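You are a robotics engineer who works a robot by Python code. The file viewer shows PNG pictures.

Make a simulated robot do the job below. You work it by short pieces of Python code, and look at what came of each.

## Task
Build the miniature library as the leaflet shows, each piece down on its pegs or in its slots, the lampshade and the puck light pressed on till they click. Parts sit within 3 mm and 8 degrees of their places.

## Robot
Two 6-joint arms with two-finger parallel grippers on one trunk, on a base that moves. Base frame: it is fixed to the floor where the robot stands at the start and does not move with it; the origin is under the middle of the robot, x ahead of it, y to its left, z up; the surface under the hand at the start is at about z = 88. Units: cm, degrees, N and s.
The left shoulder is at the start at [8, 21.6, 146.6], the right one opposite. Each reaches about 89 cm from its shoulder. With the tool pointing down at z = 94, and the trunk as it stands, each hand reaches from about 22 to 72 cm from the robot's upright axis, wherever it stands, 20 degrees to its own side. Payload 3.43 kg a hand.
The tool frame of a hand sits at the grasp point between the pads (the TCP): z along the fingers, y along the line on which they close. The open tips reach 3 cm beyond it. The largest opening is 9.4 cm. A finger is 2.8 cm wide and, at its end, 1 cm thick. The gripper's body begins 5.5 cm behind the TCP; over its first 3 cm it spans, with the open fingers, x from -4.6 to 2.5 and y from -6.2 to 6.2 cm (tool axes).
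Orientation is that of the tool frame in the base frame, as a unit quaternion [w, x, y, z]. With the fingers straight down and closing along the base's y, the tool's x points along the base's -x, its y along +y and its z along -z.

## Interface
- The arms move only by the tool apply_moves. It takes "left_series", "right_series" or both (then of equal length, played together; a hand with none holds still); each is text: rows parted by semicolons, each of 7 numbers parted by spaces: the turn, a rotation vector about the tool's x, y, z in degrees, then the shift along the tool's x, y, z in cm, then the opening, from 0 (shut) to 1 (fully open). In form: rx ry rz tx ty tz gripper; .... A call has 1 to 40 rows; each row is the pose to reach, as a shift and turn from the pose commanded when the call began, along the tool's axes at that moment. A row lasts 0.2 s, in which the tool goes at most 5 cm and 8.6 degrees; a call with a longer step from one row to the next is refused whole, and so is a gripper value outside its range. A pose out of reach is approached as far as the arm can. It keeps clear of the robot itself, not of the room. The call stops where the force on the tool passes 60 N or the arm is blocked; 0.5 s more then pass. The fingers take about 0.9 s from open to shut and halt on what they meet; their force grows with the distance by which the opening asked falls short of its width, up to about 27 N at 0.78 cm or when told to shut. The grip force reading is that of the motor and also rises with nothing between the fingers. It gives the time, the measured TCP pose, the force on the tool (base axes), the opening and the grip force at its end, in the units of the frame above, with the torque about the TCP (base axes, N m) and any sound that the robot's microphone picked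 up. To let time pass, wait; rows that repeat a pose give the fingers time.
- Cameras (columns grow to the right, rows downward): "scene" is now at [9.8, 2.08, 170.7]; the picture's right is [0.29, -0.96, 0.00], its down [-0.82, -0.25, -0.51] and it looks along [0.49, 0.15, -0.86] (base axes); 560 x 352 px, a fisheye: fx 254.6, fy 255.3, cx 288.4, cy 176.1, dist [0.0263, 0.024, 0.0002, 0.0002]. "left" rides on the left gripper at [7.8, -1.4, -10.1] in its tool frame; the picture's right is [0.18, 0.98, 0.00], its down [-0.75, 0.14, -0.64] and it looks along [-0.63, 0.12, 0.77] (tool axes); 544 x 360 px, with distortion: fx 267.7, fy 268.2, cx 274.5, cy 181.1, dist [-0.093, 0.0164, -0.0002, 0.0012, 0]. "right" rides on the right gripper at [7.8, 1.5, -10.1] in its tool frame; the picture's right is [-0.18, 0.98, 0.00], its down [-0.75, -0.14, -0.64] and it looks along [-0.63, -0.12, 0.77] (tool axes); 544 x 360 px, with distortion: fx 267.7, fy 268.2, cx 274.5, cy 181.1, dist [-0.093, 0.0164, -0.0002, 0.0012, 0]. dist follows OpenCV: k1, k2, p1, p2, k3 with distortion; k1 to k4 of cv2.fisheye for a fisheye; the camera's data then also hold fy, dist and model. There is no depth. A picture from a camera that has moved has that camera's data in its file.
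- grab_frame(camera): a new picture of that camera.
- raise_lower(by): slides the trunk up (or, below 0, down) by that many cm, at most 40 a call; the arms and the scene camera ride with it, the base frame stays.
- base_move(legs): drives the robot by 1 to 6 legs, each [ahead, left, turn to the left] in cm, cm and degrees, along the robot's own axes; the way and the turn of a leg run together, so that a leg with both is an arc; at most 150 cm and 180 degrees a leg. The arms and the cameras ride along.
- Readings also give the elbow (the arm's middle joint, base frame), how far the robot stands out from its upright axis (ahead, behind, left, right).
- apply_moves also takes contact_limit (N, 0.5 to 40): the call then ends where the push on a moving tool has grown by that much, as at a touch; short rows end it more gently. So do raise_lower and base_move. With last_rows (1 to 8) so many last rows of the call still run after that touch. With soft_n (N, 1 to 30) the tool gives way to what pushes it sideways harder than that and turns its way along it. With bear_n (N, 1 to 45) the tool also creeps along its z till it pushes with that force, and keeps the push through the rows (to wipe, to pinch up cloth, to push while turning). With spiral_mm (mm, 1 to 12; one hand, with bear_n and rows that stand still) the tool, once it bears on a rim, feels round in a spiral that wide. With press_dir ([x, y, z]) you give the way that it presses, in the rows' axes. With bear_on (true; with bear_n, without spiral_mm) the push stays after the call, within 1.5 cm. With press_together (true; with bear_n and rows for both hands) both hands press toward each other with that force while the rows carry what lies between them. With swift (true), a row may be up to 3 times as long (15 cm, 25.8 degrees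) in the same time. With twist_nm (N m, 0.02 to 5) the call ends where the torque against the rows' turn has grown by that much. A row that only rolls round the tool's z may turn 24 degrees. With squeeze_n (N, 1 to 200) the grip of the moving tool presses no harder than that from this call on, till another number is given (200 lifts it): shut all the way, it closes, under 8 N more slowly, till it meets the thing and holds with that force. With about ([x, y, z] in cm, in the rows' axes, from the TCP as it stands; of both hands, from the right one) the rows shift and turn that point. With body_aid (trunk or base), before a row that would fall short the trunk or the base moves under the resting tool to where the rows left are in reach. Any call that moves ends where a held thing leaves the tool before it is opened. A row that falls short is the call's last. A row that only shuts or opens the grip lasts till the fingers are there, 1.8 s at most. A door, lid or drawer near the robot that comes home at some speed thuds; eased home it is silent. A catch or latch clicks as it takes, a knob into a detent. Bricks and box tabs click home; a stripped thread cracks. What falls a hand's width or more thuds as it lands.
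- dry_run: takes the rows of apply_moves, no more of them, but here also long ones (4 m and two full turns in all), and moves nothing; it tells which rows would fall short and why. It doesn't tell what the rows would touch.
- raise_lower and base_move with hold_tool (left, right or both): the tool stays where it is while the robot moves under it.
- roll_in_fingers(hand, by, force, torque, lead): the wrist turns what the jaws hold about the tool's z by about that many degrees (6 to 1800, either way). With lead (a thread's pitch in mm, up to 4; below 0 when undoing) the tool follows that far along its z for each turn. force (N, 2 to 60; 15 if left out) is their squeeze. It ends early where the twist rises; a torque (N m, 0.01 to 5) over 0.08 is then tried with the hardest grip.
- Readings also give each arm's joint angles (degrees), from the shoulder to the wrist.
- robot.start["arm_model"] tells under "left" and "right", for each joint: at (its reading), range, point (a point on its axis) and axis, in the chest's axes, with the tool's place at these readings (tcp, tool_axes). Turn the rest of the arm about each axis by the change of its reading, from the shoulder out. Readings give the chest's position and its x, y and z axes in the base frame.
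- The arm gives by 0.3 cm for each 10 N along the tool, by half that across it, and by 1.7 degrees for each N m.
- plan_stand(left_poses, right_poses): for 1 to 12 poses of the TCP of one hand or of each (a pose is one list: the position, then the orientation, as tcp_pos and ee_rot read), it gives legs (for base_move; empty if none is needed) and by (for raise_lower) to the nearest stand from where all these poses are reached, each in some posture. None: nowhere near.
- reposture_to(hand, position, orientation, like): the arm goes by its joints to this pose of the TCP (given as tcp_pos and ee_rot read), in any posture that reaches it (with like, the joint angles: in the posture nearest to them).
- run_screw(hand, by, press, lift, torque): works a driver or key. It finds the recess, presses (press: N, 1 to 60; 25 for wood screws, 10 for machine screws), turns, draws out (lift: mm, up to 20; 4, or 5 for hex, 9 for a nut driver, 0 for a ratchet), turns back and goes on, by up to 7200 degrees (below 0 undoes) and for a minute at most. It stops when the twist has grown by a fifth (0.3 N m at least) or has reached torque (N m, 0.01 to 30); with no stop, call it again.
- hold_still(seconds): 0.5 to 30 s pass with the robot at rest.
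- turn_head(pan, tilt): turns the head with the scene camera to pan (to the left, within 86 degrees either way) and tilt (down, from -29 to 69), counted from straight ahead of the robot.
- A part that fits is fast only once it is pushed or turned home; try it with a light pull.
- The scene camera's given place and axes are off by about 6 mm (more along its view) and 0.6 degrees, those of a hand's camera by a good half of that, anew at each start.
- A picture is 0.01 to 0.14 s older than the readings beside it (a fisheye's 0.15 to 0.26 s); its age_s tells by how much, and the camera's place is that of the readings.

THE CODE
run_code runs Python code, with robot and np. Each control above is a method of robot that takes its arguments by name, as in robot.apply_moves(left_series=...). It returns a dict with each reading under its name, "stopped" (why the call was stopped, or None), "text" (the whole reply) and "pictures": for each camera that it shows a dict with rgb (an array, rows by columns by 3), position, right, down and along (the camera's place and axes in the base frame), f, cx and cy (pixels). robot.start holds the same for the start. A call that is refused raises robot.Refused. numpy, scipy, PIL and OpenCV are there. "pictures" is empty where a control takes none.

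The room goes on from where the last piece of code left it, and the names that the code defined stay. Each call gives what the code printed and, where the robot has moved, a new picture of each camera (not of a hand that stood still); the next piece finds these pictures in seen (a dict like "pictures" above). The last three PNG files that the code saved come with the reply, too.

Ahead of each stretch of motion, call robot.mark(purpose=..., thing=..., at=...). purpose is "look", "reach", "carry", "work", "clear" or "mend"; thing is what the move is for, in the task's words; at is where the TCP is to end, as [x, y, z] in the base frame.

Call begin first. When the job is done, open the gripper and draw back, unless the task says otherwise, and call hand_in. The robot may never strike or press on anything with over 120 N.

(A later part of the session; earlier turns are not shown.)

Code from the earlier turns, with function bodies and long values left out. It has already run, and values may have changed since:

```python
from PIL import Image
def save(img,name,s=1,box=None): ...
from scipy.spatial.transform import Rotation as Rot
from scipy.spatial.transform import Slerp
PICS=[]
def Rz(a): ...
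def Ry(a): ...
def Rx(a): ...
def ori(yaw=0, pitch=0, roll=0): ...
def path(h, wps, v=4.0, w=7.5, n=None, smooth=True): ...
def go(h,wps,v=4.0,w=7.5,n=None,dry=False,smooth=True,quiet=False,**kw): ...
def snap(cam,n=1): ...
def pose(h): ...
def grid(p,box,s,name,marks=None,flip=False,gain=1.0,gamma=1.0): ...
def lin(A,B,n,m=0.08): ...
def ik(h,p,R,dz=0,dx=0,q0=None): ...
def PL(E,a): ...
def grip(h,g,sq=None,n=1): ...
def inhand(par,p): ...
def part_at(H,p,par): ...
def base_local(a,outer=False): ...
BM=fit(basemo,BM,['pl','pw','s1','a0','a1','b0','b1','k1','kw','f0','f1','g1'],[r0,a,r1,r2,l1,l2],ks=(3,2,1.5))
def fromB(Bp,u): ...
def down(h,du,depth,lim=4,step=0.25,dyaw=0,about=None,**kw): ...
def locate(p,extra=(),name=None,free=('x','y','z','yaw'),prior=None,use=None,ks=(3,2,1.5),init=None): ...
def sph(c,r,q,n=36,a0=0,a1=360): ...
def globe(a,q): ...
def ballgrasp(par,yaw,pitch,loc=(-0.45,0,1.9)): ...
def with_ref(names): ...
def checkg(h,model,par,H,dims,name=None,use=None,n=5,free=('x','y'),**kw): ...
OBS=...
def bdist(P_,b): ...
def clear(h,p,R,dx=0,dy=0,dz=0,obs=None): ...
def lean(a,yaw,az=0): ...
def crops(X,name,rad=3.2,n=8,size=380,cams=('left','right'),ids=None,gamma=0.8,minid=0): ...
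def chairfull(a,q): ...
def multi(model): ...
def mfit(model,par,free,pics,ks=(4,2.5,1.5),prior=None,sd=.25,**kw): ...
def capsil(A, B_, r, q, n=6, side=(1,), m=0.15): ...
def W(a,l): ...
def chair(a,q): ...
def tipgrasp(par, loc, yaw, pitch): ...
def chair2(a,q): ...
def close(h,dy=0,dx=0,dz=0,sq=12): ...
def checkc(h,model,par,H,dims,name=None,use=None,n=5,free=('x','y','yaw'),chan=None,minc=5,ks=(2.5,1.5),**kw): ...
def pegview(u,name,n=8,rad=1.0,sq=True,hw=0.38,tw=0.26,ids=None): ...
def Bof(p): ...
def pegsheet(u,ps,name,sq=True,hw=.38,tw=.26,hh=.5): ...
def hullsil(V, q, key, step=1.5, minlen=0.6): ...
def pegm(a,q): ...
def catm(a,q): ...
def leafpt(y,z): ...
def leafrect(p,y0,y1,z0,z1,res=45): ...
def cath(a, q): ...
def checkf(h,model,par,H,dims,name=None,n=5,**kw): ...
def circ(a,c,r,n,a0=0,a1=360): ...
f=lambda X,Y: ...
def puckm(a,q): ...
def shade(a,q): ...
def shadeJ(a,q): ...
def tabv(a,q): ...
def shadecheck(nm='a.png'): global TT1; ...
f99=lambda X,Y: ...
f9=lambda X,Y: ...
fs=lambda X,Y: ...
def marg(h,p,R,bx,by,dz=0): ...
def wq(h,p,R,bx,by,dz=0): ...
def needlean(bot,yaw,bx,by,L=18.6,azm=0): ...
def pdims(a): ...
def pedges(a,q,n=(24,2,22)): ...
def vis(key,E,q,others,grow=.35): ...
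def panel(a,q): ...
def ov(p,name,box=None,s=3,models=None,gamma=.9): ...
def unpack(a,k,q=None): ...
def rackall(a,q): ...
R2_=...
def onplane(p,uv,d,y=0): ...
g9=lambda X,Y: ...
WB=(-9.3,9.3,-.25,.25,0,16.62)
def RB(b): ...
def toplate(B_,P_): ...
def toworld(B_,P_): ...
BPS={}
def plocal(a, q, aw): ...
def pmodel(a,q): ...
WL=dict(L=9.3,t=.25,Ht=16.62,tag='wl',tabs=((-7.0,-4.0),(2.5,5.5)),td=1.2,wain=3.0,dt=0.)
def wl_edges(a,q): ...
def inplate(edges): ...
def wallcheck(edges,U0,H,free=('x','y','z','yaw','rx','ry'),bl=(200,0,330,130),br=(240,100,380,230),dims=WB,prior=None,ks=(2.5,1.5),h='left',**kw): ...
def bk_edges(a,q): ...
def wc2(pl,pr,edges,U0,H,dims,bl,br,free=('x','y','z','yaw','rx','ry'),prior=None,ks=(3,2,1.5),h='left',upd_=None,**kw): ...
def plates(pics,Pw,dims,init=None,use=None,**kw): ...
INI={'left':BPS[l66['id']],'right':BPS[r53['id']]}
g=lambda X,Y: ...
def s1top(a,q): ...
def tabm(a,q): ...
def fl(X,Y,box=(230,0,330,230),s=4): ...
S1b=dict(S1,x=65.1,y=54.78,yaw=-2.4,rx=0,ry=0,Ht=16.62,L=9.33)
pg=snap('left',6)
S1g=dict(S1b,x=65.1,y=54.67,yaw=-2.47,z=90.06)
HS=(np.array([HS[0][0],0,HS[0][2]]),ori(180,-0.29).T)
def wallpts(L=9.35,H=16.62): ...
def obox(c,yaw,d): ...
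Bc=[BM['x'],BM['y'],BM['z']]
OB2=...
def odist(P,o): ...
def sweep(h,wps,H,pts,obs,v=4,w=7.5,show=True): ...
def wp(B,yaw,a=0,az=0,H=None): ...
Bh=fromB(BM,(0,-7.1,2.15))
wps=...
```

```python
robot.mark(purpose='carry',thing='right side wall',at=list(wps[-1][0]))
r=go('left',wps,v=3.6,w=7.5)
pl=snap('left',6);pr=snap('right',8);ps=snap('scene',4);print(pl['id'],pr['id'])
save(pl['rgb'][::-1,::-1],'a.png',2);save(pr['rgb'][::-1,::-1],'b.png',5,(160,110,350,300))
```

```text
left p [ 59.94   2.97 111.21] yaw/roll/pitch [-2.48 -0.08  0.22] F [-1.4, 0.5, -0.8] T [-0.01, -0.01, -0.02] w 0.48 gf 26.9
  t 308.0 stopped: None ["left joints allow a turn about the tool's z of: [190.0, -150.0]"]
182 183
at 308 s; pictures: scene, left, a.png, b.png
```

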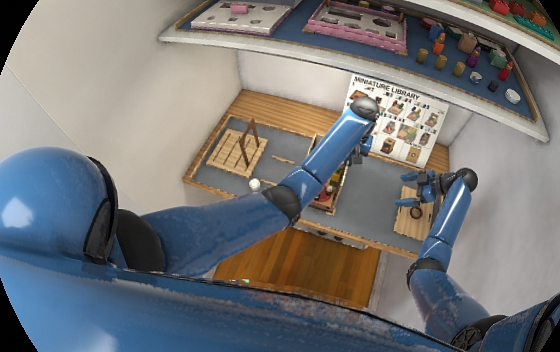

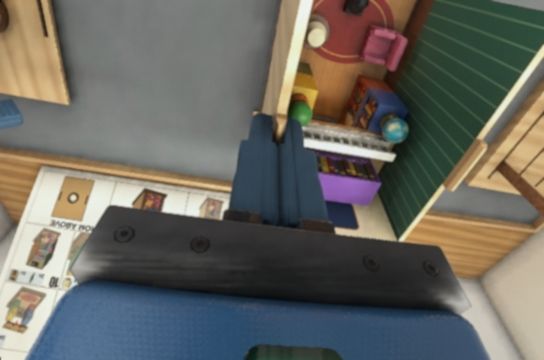

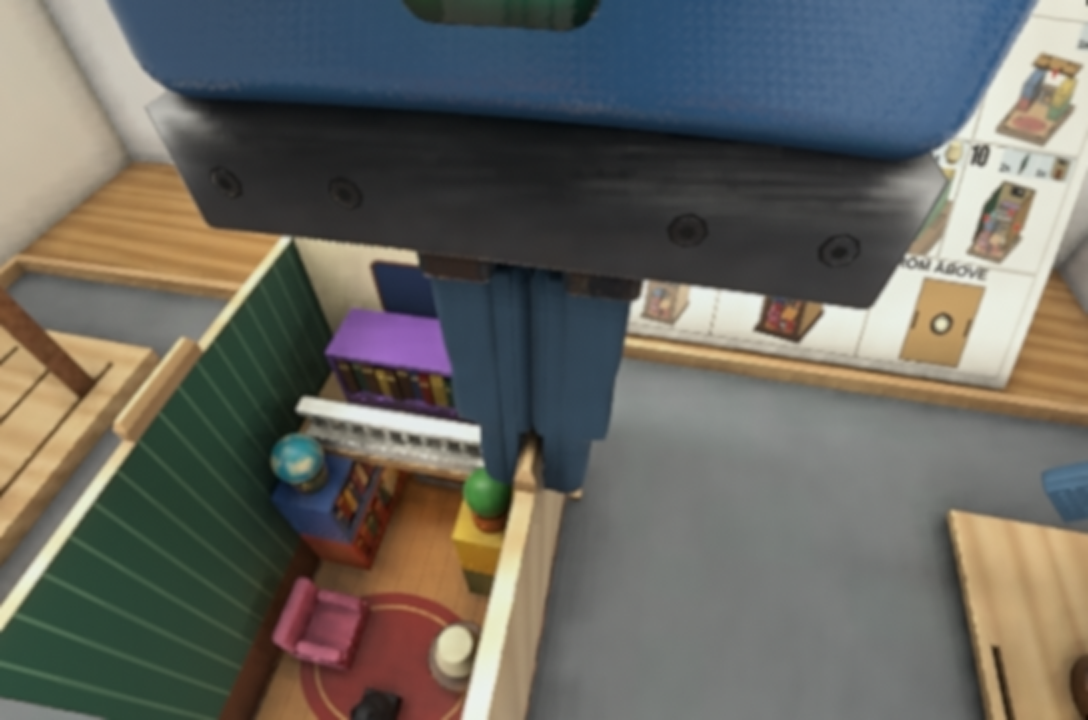

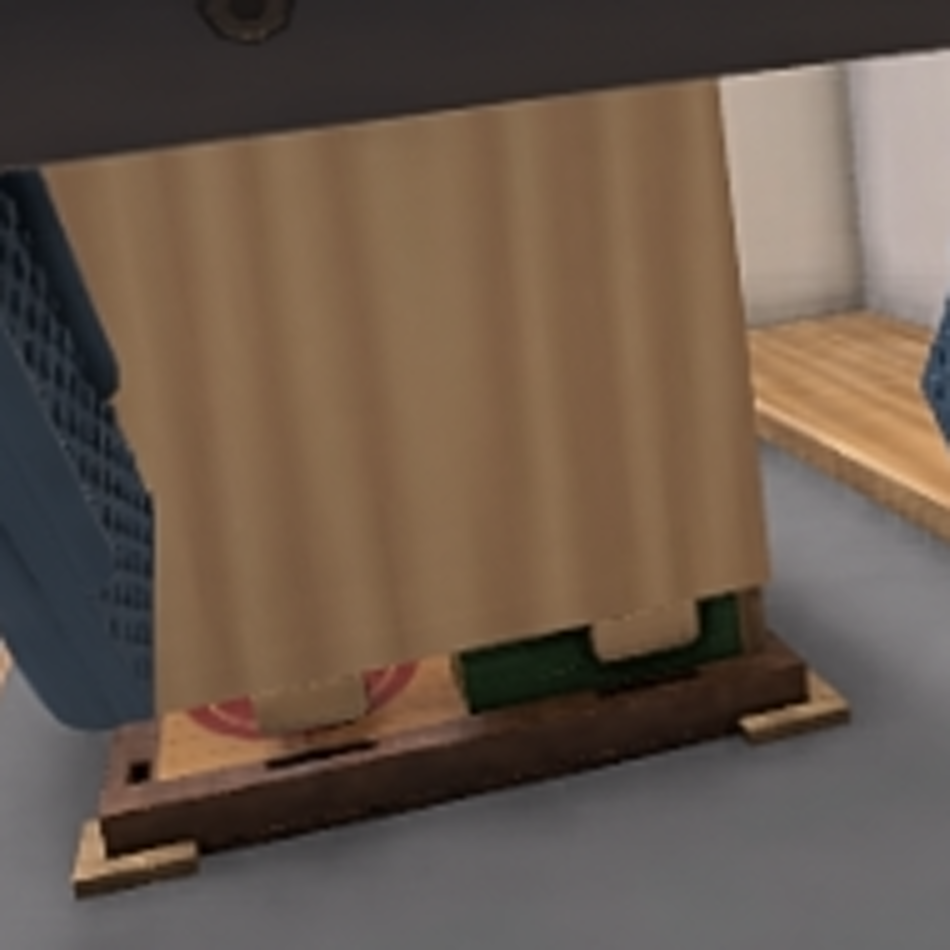

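```python
def wr_edges(a,q):
    L,t,H=a['L'],a['t'],a['Ht']
    if q['cam']=='left':
        E=[lin((2.4,s*t,H),(6.5,s*t,H),14,0) for s in(-1,1)]+[lin((-1.5,t,0),(2.1,t,0),10,0),lin((6,t,0),(9,t,0),6,0)]
    else:
        E=[lin((-L,t,.4),(-L,t,6),14,0),lin((-L,t,8.5),(-L,t,12),8,0)]
        if a['z0']>.5: E+=[lin((-8.9,t,0),(-7.4,t,0),5,0),lin((-3.7,t,0),(-.5,t,0),10,0),lin((5.8,t,0),(7.0,t,0),4,0)]
        if a['z0']>1.2: E+=[lin((x,t,-.2),(x,t,-.7),3,0) for x in(-7,-4,2.5,5.5)]
        if a['z0']>1.6: E+=[lin((-6.3,.1,-a['td']),(-4.7,.1,-a['td']),5,0),lin((3.2,.1,-a['td']),(4.8,.1,-a['td']),5,0)]
    return np.vstack(E)
Pw=part_at(HS,pl,WL);print({k:round(float(Pw[k]),2) for k in('x','y','z','yaw','rx','ry')})
U=wc2(pl,pr,wr_edges,WL,HS,WB,(200,0,400,160),(170,120,330,290),init=INI)
print(BPS[pl['id']]['x'],BPS[pl['id']]['y'],BPS[pl['id']]['z'],BPS[pr['id']]['x'],BPS[pr['id']]['y'],BPS[pr['id']]['z'])
```

```text
{'x': 60.19, 'y': 2.93, 'z': 92.75, 'yaw': 177.53, 'rx': 0.08, 'ry': 0.51}
x=60.44(0.01) y=9.87(0.01) z=90.49(0.03) | rms [(240, 0.34)]
x=60.54(0.02) y=10.19(0.08) z=90.59(0.04) | rms [(117, 0.26)]
by hand {'x': 0.11, 'y': -6.94, 'z': 2.27, 'yaw': -179.54, 'rx': 0.16, 'ry': 0.4}
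x=-0.07(0.02) y=-7.00(0.02) z=2.54(0.02) yaw=-179.52(0.18) rx=0.35(0.08) ry=-0.02(0.15) | rms [(38, 0.37), (62, 0.21)]
60.44478607946645 9.86613059696273 90.48968553900725 60.541372427330835 10.185274599112152 90.58770227729106
at 308 s; pictures: a.png
```

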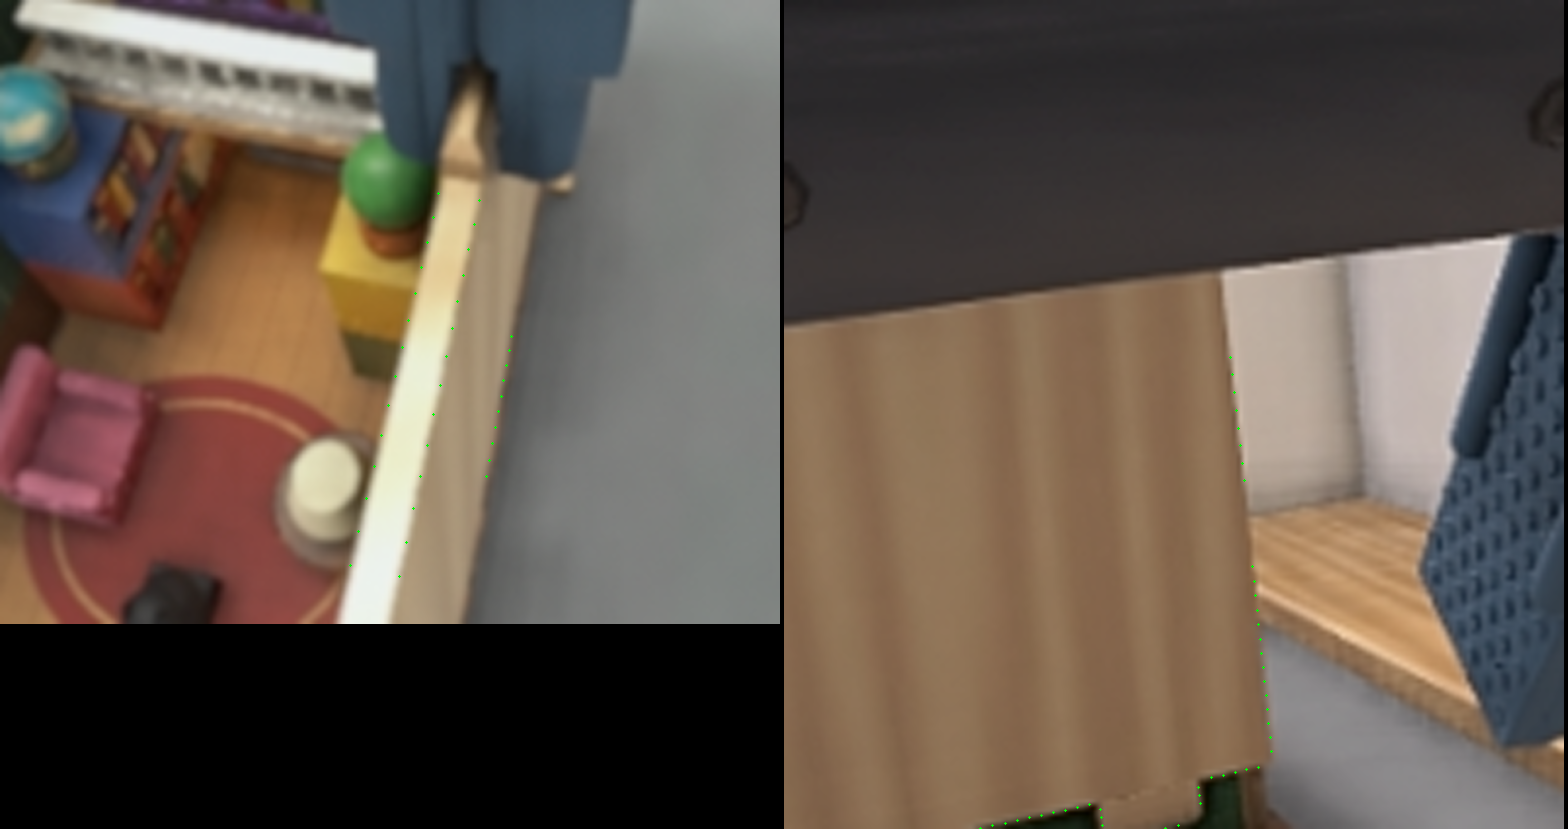

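```python
p177=PICS[177];print(p177['position'],pr['position'],p177['along'],pr['along'])
b177=locate(p177,init=INI['right'],ks=(3,2,1.2),free=('x','y','z'))
b177f=locate(p177,init=b177,ks=(1.5,1.2),free=('x','y','z','yaw','rx','ry'),prior={'x':.3,'y':.3,'z':.15,'yaw':.5,'rx':.3,'ry':.3})
basem=lambda a,q:PL(base_local(BM,True),a)
box=(544-350,360-300,544-160,360-200)
a=ov(pr,None,box,7,[(basem,BPS[pr['id']]),(inplate(wr_edges),U)]);b=ov(p177,None,box,7,[(basem,b177f)])
Image.fromarray(np.vstack([a,b])).save('a.png')
```

```text
[ 55.12 -30.94 107.57] [ 55.12 -30.98 107.56] [ 0.25  0.95 -0.18] [ 0.25  0.95 -0.18]
x=60.54(0.01) y=10.14(0.03) z=90.59(0.01) | rms [(499, 0.34)]
x=60.53(0.01) y=10.13(0.04) z=90.60(0.01) yaw=-2.85(0.11) rx=0.26(0.10) ry=-0.43(0.07) | rms [(499, 0.31)]
at 308 s; pictures: a.png
```

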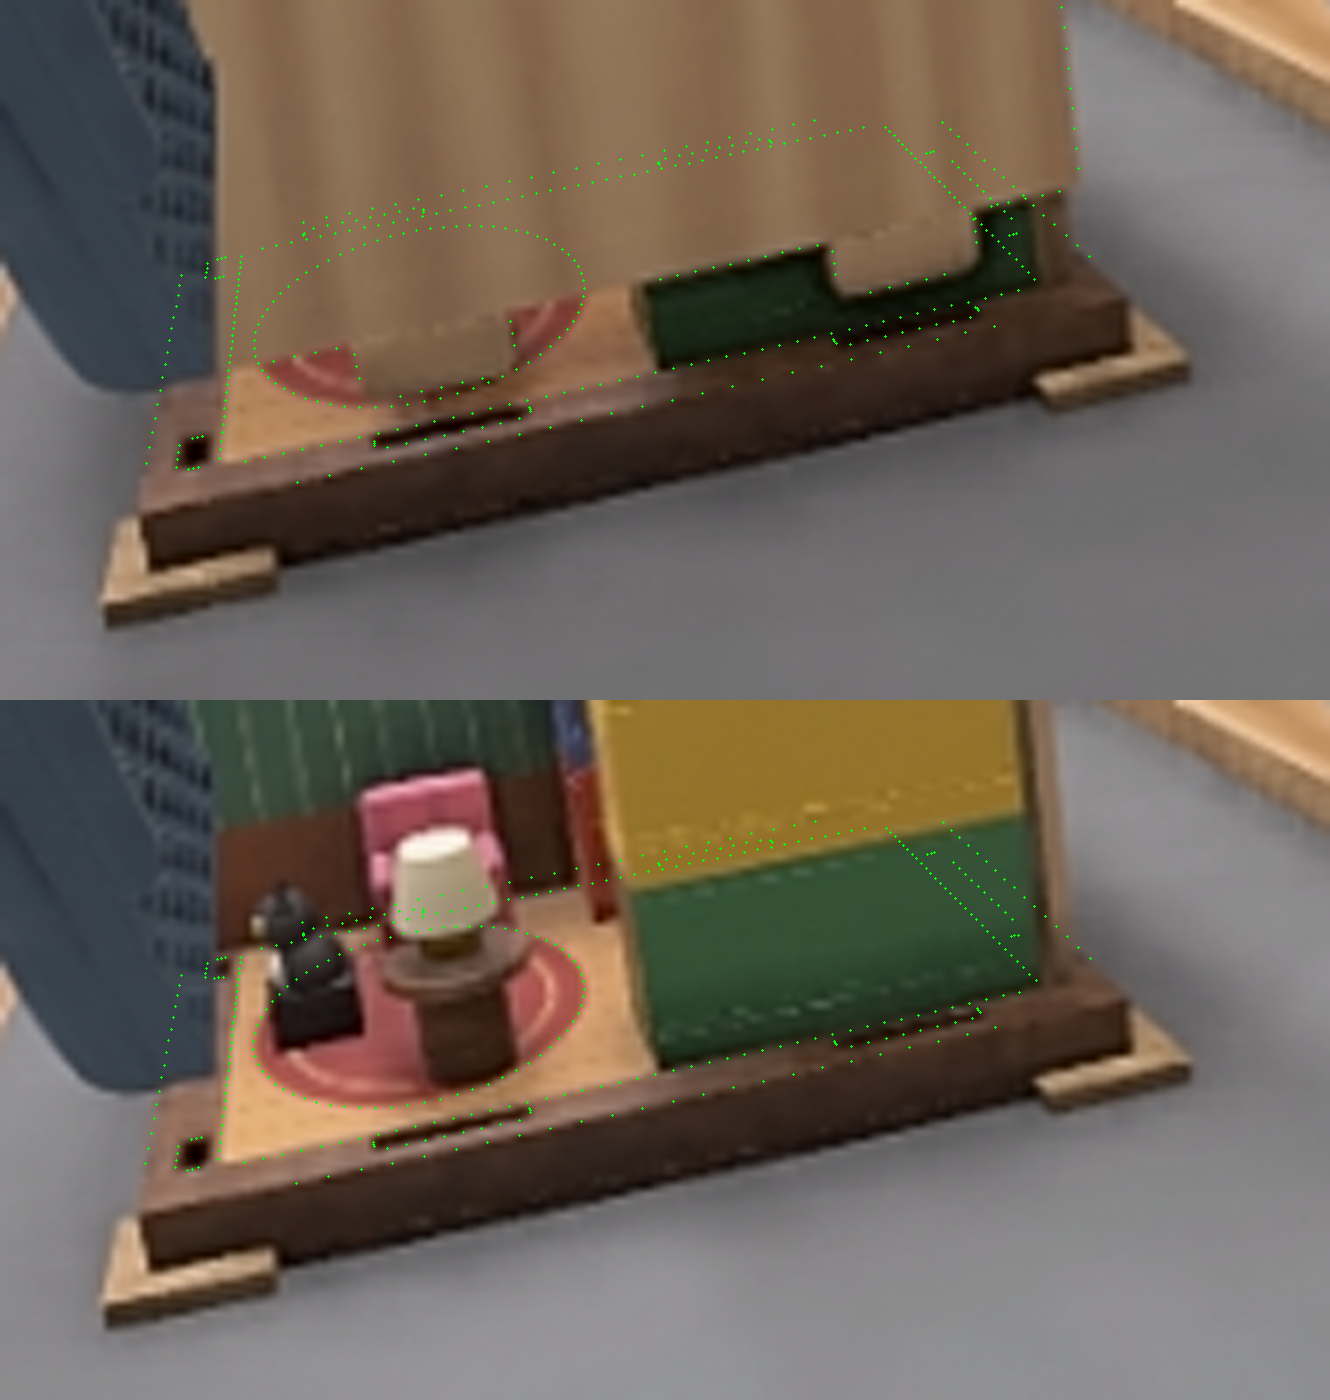

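```python
INI['right']=b177f
def adj(h,du,dyaw,drx,about,dry_=0,**kw):
    # shift in plate axes; turn about the vertical, plate u (drx) and plate v (dry_) through a point
    p,R=pose(h);Q=Rz(BM['yaw']);D=Rz(dyaw)@Q@Rx(drx)@Ry(dry_)@Q.T;a=np.array(about)
    kw.setdefault('v',1.2)
    return go(h,[(a+D@(p-a)+Q@np.array(du,float),D@R)],**kw)
p,R=pose('left');bot=p+R@HS[0]
robot.mark(purpose='carry',thing='right side wall',at=list(p+Rz(BM['yaw'])@[0,0.62,-2.4]))
r=adj('left',(0.06,0.62,-0.65),-0.45,0.3,bot,contact_limit=5)
pl=snap('left',6);pr=snap('right',8)
U=wc2(pl,pr,wr_edges,WL,HS,WB,(200,0,400,160),box,init=INI)
```

```text
left p [ 59.99   3.63 110.54] yaw/roll/pitch [-3.01 -0.05  0.24] F [0.4, 0.2, -0.6] T [0.01, 0.01, -0.03] w 0.48 gf 26.8
  t 308.9 stopped: None ["left joints allow a turn about the tool's z of: [190.0, -150.0]"]
x=60.34(0.01) y=10.03(0.01) z=90.44(0.03) | rms [(237, 0.34)]
x=60.54(0.02) y=10.16(0.08) z=90.59(0.04) | rms [(111, 0.18)]
by hand {'x': 0.25, 'y': -6.43, 'z': 1.64, 'yaw': 179.93, 'rx': 0.13, 'ry': 0.42}
x=0.09(0.02) y=-6.45(0.02) z=1.86(0.02) yaw=179.93(0.18) rx=0.21(0.08) ry=0.26(0.16) | rms [(38, 0.26), (57, 0.15)]
at 309 s; pictures: scene, left, a.png
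```

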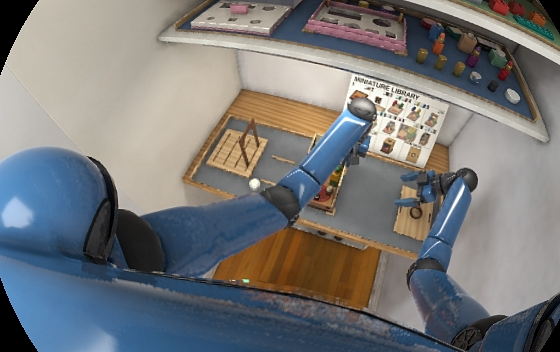

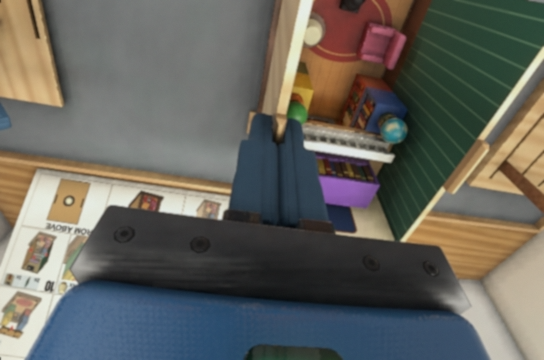

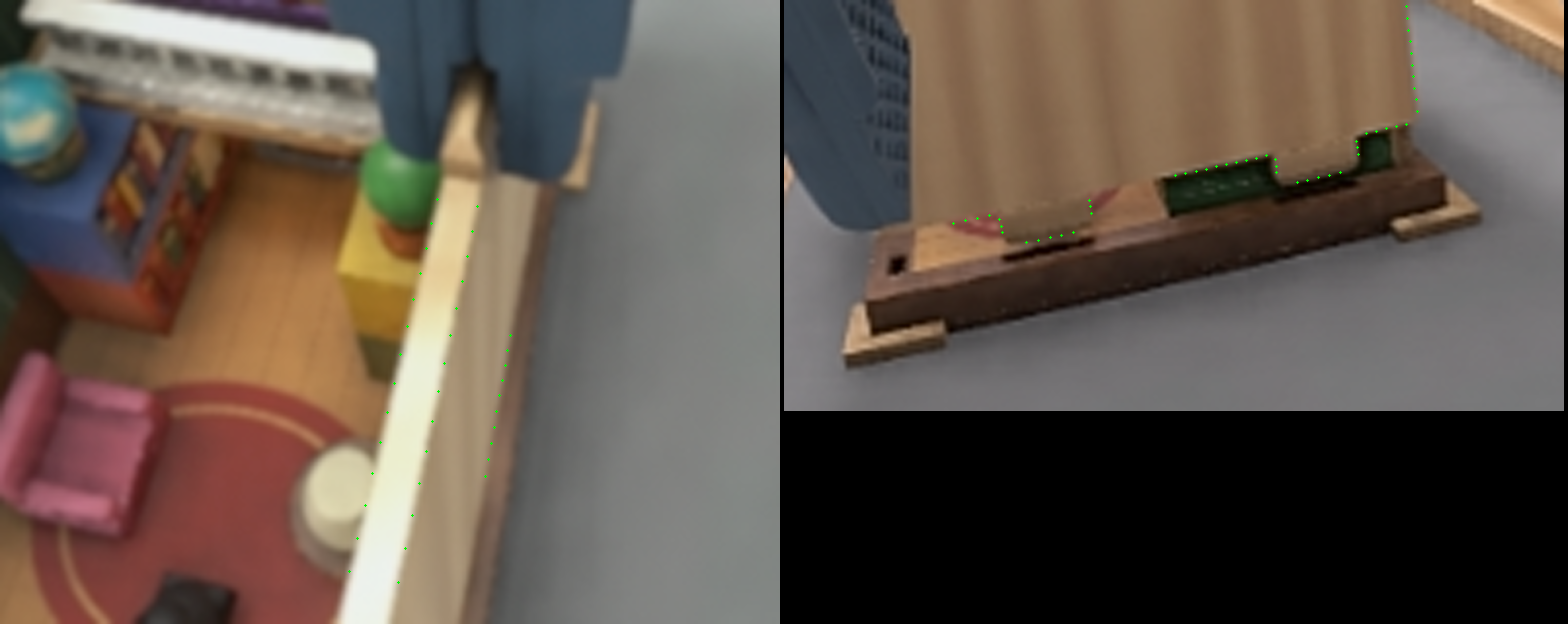

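```python
r=down('left',(-0.1,0.08),2.2,lim=5,step=0.3)
pl=snap('left',6);pr=snap('right',8)
U=wc2(pl,pr,wr_edges,WL,HS,WB,(200,0,400,160),box,init=INI)
save(pr['rgb'][::-1,::-1],'b.png',5,(160,110,350,300))
```

```text
left p [ 60.11   3.64 108.73] yaw/roll/pitch [-2.97  0.33 -0.06] F [-0.2, -0.7, -1.2] T [-0.06, 0.07, 0.18] w 0.48 gf 27.5
  t 311.3 stopped: stopped in row 8 (left hand): the force on the tool changed by as much as was asked; the commanded pose now lies on the row's line, as far along as the tool got ["left joints allow a turn about the tool's z of: [190.0, -150.0]", "stopped in row 8 (left hand): the force on the tool changed by as much as was asked; the commanded pose now lies on the row's line, as far along as the tool got"]
x=60.45(0.01) y=10.06(0.01) z=90.42(0.02) | rms [(242, 0.39)]
x=60.51(0.05) y=10.13(0.22) z=90.60(0.11) | rms [(13, 0.34)]
by hand {'x': 0.15, 'y': -6.32, 'z': -0.15, 'yaw': 179.97, 'rx': -0.25, 'ry': 0.12}
x=0.02(0.03) y=-6.35(0.02) z=-0.27(0.17) yaw=180.12(0.18) rx=-0.03(0.09) ry=-0.17(0.27) | rms [(38, 0.11), (22, 0.15)]
at 311 s; pictures: scene, left, a.png, b.png
```

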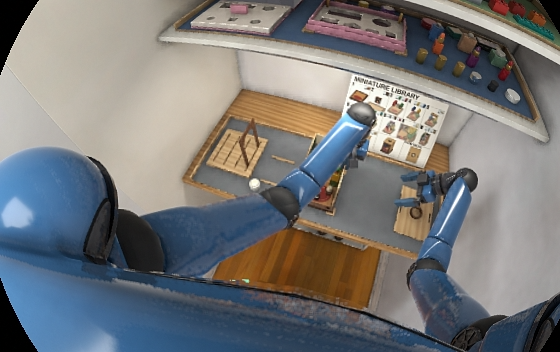

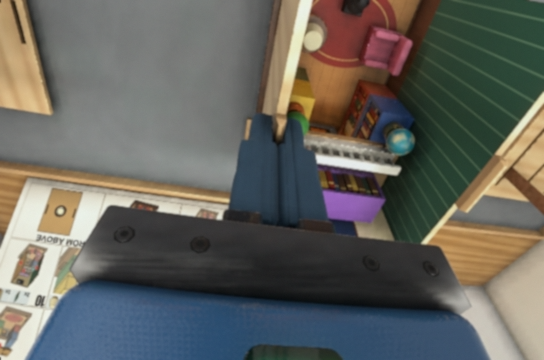

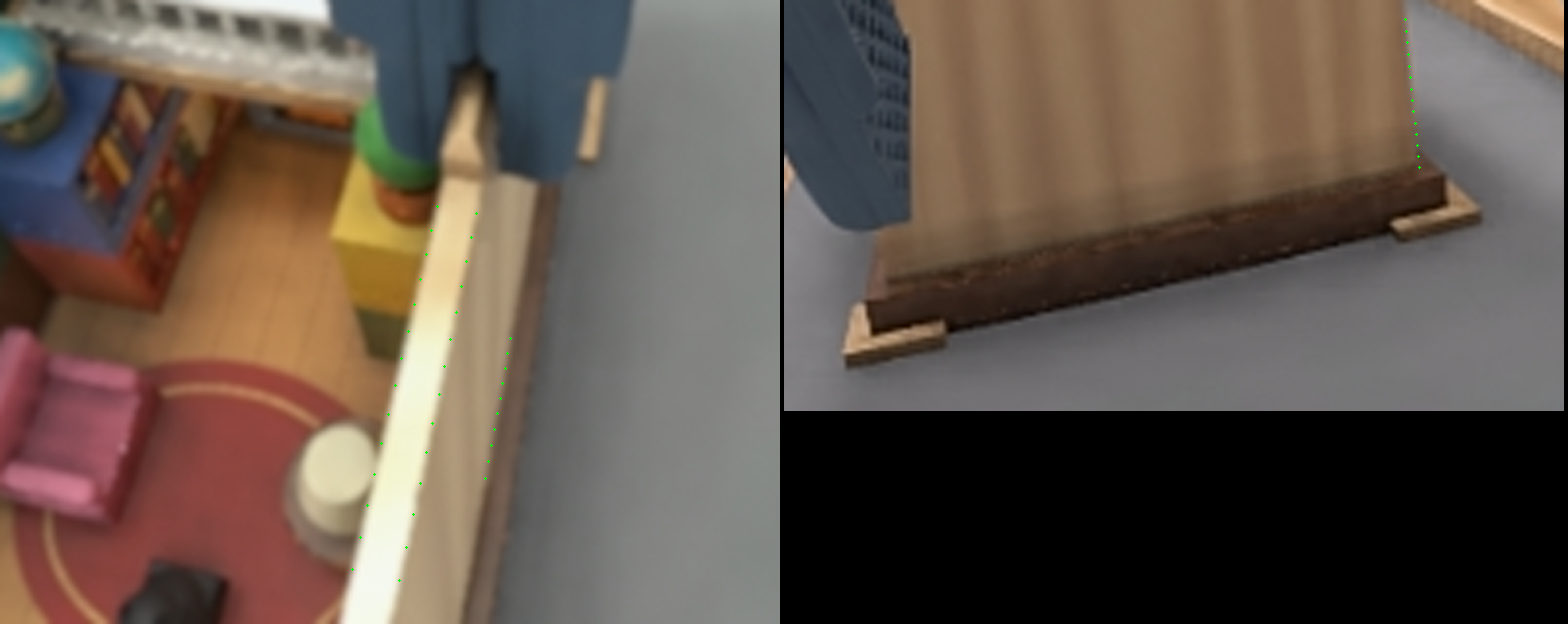

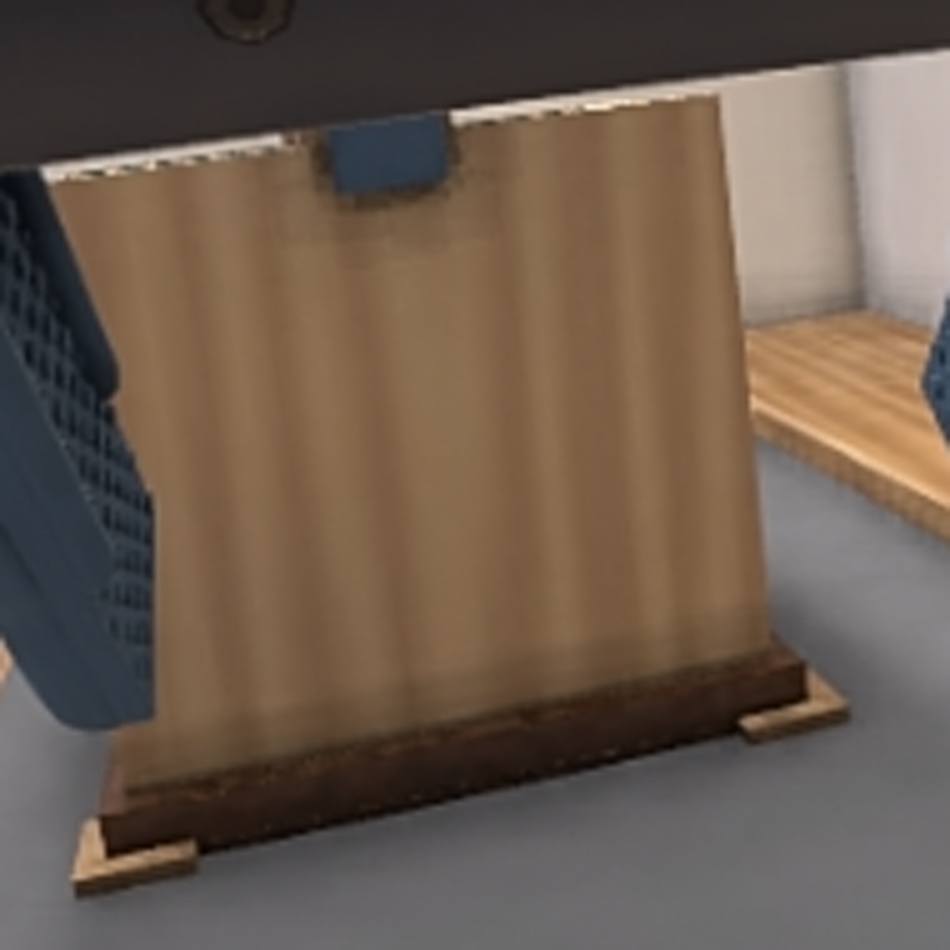

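```python
INI['right']=b177f
Pa=fromB(BM,(-9.2,0,0))
for yaw in(-92.7,87.3):
  for pi in(0,10,20,28):
    for off in (0,3):
      R=ori(yaw,pi);fw=Rz(yaw)@[1,0,0]
      tip=Pa+[0,0,16.3-1.9+1.9]-fw*off;P=tip-R[:,2]*3
      q,e,_=ik('left',P,R);print(yaw,pi,off,np.round(P,1),round(e,2),np.round(q))
p175=PICS[175];p180=PICS[180]
a=grid(p175,(370,10,544,220),4,None,flip=True,gamma=.7);b=grid(p180,(370,10,544,220),4,None,flip=True,gamma=.7)
Image.fromarray(np.hstack([a,b])).save('a.png')
```

```text
-92.7 0 0 [ 51.3  10.5 109.9] 1.63 [ -22.   18.    0.  100.    0. -115.  -71.]
-92.7 0 3 [ 51.4  13.5 109.9] 1.85 [ -18.   17.    0.  103.    0. -115.  -74.]
-92.7 10 0 [ 51.3  11.  109.8] 0.68 [ -17.   17.    0.  102.   11. -115.  -70.]
-92.7 10 3 [ 51.4  14.  109.8] 1.05 [ -13.   16.    0.  104.   11. -115.  -74.]
-92.7 20 0 [ 51.3  11.5 109.7] 0.0 [ -12.   16.    0.  102.   22. -114.  -71.]
-92.7 20 3 [ 51.5  14.5 109.7] 0.09 [  -8.   16.    0.  103.   22. -115.  -74.]
-92.7 28 0 [ 51.3  11.9 109.5] 0.0 [  -8.   15.    0.  102.   30. -111.  -72.]
-92.7 28 3 [ 51.5  14.9 109.5] 0.0 [  -4.   15.    0.  102.   31. -113.  -75.]
87.3 0 0 [ 51.3  10.5 109.9] 1.63 [ -22.   18.    0.  100.    0. -115.  109.]
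87.3 0 3 [ 51.1   7.5 109.9] 1.34 [ -26.   20.    0.   98.    0. -115.  113.]
87.3 10 0 [ 51.2  10.  109.8] 2.38 [ -27.   20.    0.   97.  -11. -115.  109.]
87.3 10 3 [ 51.1   7.  109.8] 2.21 [ -30.   22.    0.   94.  -11. -115.  113.]
87.3 20 0 [ 51.2   9.5 109.7] 2.92 [ -31.   21.    0.   92.  -21. -115.  109.]
87.3 20 3 [ 51.1   6.5 109.7] 2.84 [ -34.   24.    0.   88.  -21. -115.  112.]
87.3 28 0 [ 51.2   9.1 109.5] 3.2 [ -34.   23.    0.   86.  -29. -115.  109.]
87.3 28 3 [ 51.1   6.1 109.5] 3.18 [ -37.   26.    0.   81.  -28. -115.  112.]
at 311 s; pictures: a.png
```

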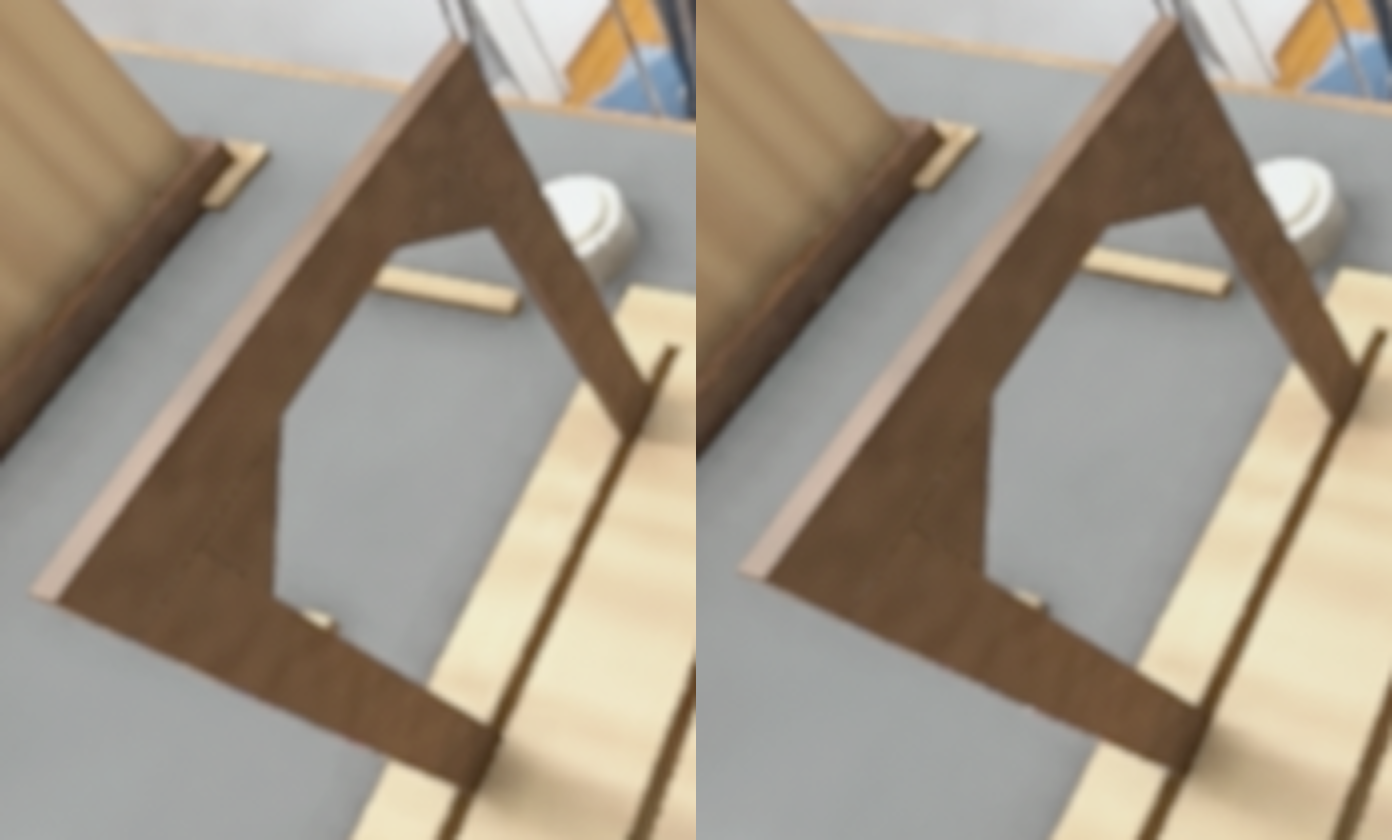

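```python
A0=dict(unpack(R2_,'ar'));A0.update(x=64.4,y=39.9)
bx=(370,10,544,220)
for X,Y in ((60,600),(470,45),(275,597),(282,413),(398,245),(488,228),(622,438),(650,390),(460,790),(497,730)):
    print((X,Y),np.round(onplane(p175,fl(X,Y,bx),A0,0.25),2))
def archm(a,q):
    L,t,H,li,z1,x2,z2=[a[k] for k in('L','t','Ht','li','z1','x2','z2')]
    o=(q['position']-np.array([a['x'],a['y'],a['z']]))@Rz(a['yaw'])@Rx(a['rx']);s=1 if o[1]>0 else -1
    E=[lin((-L+.4,k*t,H),(L-.4,k*t,H),20,0) for k in(-1,1)]
    for e in(-1,1):
        k=-s if o[0]*e>L else s
        E.append(lin((e*L,k*t,1),(e*L,k*t,H-.5),20,0))
        k=-s if o[0]*e<li else s
        E.append(lin((e*li,k*t,1),(e*li,k*t,z1-.5),14,0))
        E.append(lin((e*(li-.3*(li-x2)*.5),s*t,z1+.15*(z2-z1)),(e*(x2+.15*(li-x2)),s*t,z2-.15*(z2-z1)),6,0))
    E.append(lin((-x2+.3,s*t,z2),(x2-.3,s*t,z2),8,0))
    return PL(np.vstack(E),a)
```

```text
(60, 600) [ 6.02  0.25 16.23]
(470, 45) [-6.03  0.25 16.19]
(275, 597) [ 4.51  0.25 11.84]
(282, 413) [ 1.93  0.25 14.47]
(398, 245) [-1.95  0.25 14.44]
(488, 228) [-3.98  0.25 12.29]
(622, 438) [-3.91  0.25  1.41]
(650, 390) [-5.77  0.25  1.08]
(460, 790) [6.18 0.25 1.33]
(497, 730) [4.57 0.25 0.81]
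at 311 s; pictures: none, as the robot has not moved
```

```python
A0.update(x=64.45,y=39.6,rx=-3,L=6.0,t=.25,Ht=16.3,li=4.35,z1=11.9,x2=1.9,z2=14.4)
A1=mfit(archm,A0,['x','y','rx','yaw','L','Ht','li','z1','x2','z2'],[PICS[175],PICS[180],PICS[178]],ks=(4,2.5,1.5),sd=.1,prior={'yaw':.3})
a=ov(PICS[175],None,bx,4,[(multi(archm),A1)],gamma=.7);b=ov(PICS[178],None,bx,4,[(multi(archm),A1)],gamma=.7)
Image.fromarray(np.hstack([a,b])).save('a.png');print(W(A1,(0,0,A1['Ht'])))
```

```text
x=64.53(0.09) y=39.75(0.14) rx=-3.04(0.11) yaw=-2.87(0.07) L=5.98(0.05) Ht=16.44(0.11) li=4.44(0.04) z1=11.95(0.15) x2=1.90(0.03) z2=14.52(0.13) dx175=-0.04(0.06) dy175=0.05(0.07) dx180=0.01(0.06) dy180=-0.04(0.07) dx178=0.02(0.06) dy178=-0.01(0.07) | rms [(128, 0.19), (126, 0.16), (121, 0.22)]
[ 64.63  40.62 106.48]
at 311 s; pictures: a.png
```

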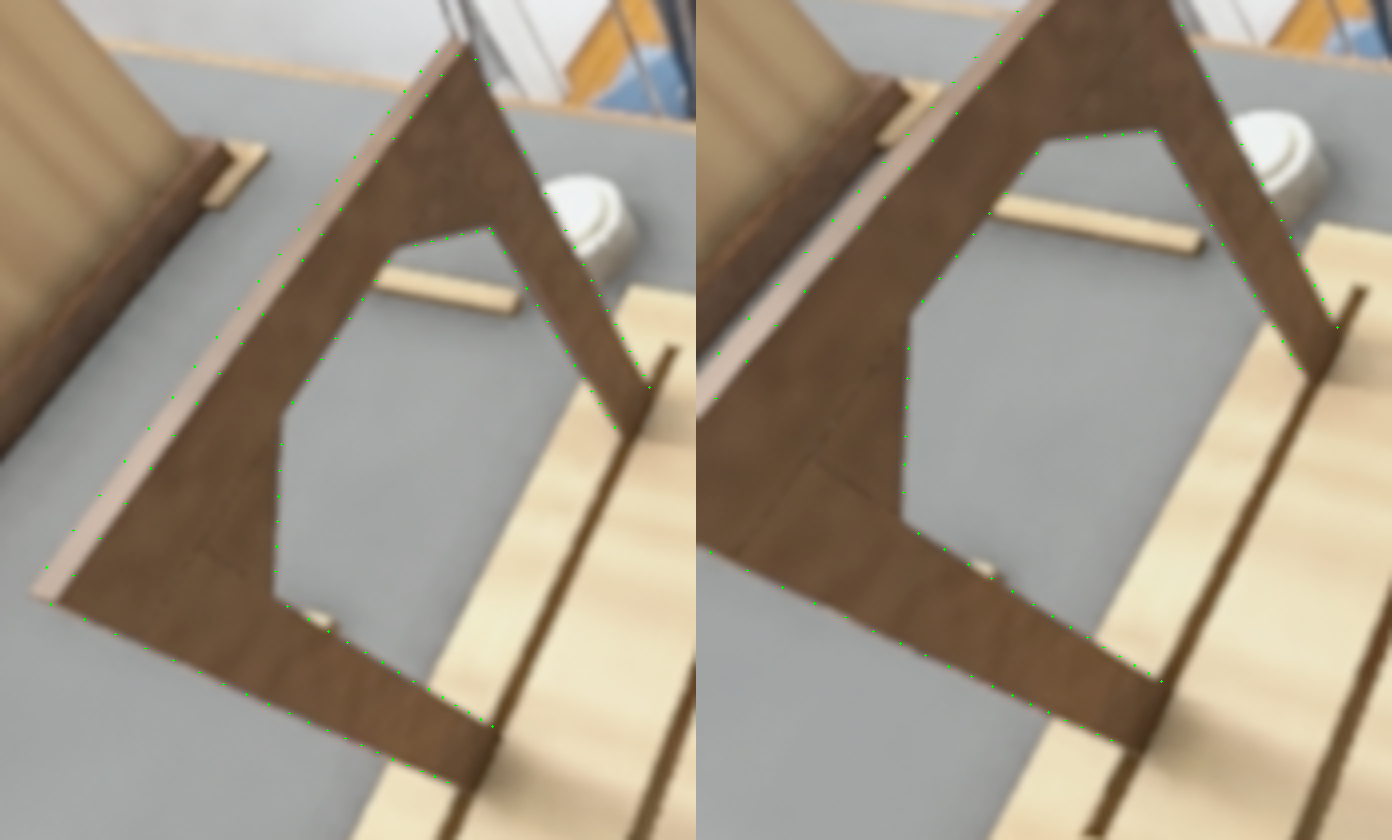

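```python
p,R=pose('left')
robot.mark(purpose='clear',thing='right side wall',at=list(p+[0,0,3.0]))
grip('left',0.22)
pl=snap('left',6);pr=snap('right',8);print(pl['id'],pr['id'])
RA=ori(-2.85,26)
Pah=np.array([64.3,40.25,106.45+1.7])-RA[:,2]*3
wps=[(p+[0,0,1.6],R),(p+[0,0.15,3.1],R,0.24),((60.5,10,111.9),ori(-2.8,5),0.28),((61.2,20,111.8),ori(-2.8,13),0.32),((62.4,34,111.4),ori(-2.8,24),0.34),(Pah,RA,0.34)]
r=go('left',wps,v=3.5,dry=True);print(Pah)
for P,R_ in [w[:2] for w in wps]: clear('left',P,R_,obs={'shelf':OBS['shelf']})
a=grid(pl,(200,0,544,260),3,'a.png',flip=True)
```

```text
left p [ 60.04   3.61 108.69] yaw/roll/pitch [-3.51  0.35  0.31] F [-0.1, -0.5, 0.2] T [-0.03, -0.02, 0.0] w 2.06 gf 0.1
  t 312.1 stopped: None ["left joints allow a turn about the tool's z of: [190.0, -150.0]"]
189 190
13 every row is in reach
[ 62.99  40.32 110.85]
left [ 60.1   3.6 110.3] err 0.00 [ -25.   38.    0.   71.   -0. -109.   22.] {'shelf': 8.2}
left [ 60.1   3.8 111.8] err 0.00 [ -25.   38.    0.   73.   -0. -111.   22.] {'shelf': 6.7}
left [ 60.5  10.  111.9] err 0.00 [ -19.   32.    0.   84.   -2. -111.   16.] {'shelf': 6.7}
left [ 61.2  20.  111.8] err 0.00 [  -9.   25.    0.   95.   -1. -107.    5.] {'shelf': 7.4}
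left [ 62.4  34.  111.4] err 0.00 [  9.  20.   0.  99.   5. -96. -10.] {'shelf': 9.7}
left [ 63.   40.3 110.8] err 0.00 [ 16.  21.   0.  95.   8. -92. -17.] {'shelf': 10.5}
at 312 s; pictures: scene, left, a.png
```

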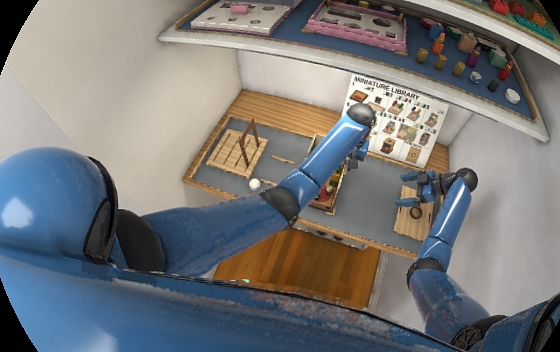

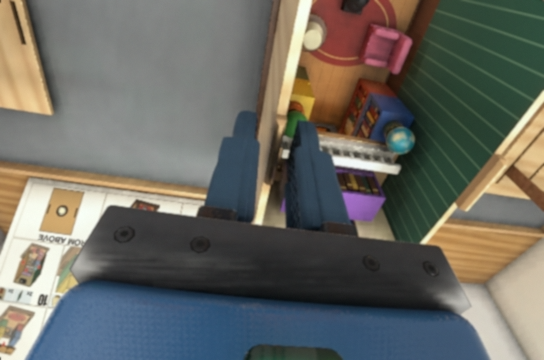

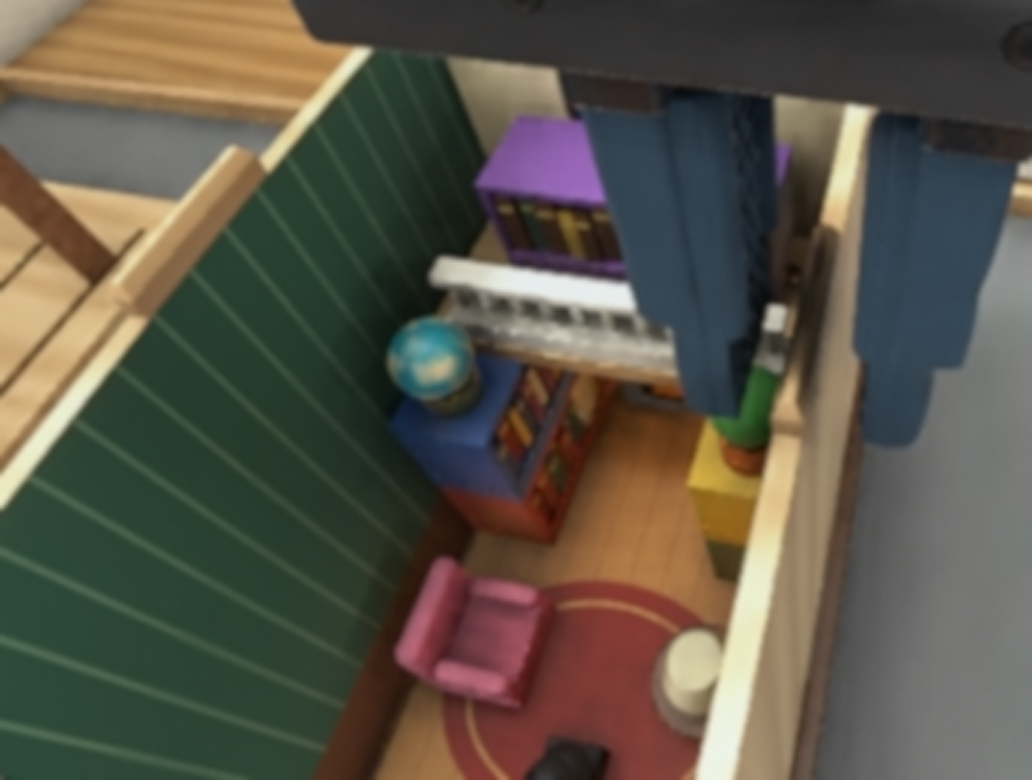

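```python
wps=[(p+[0,0,1.6],R),(p+[0,0.1,3.2],R,0.24),((60.3,9,112.2),ori(-2.8,4),0.28),((61.0,21,112.2),ori(-2.8,12),0.32),((62.4,34,111.6),ori(-2.8,24),0.34),(Pah,RA,0.34)]
robot.mark(purpose='reach',thing='front arch',at=list(Pah))
r=go('left',wps,v=3.2)
pl=snap('left',6);ps=snap('scene',6);pr=snap('right',8);print(pl['id'],ps['id'],pr['id'])
save(pl['rgb'][::-1,::-1],'a.png',2);save(ps,'b.png',8,(270,110,380,230))
```

```text
left p [ 62.66  40.71 110.92] yaw/roll/pitch [-2.62 -0.26 25.71] F [0.7, -0.4, 0.0] T [0.01, 0.02, -0.03] w 3.2 gf 0.3
  t 315.5 stopped: None ["left joints allow a turn about the tool's z of: [150.0, -190.0]"]
191 192 193
at 316 s; pictures: scene, left, a.png, b.png
```

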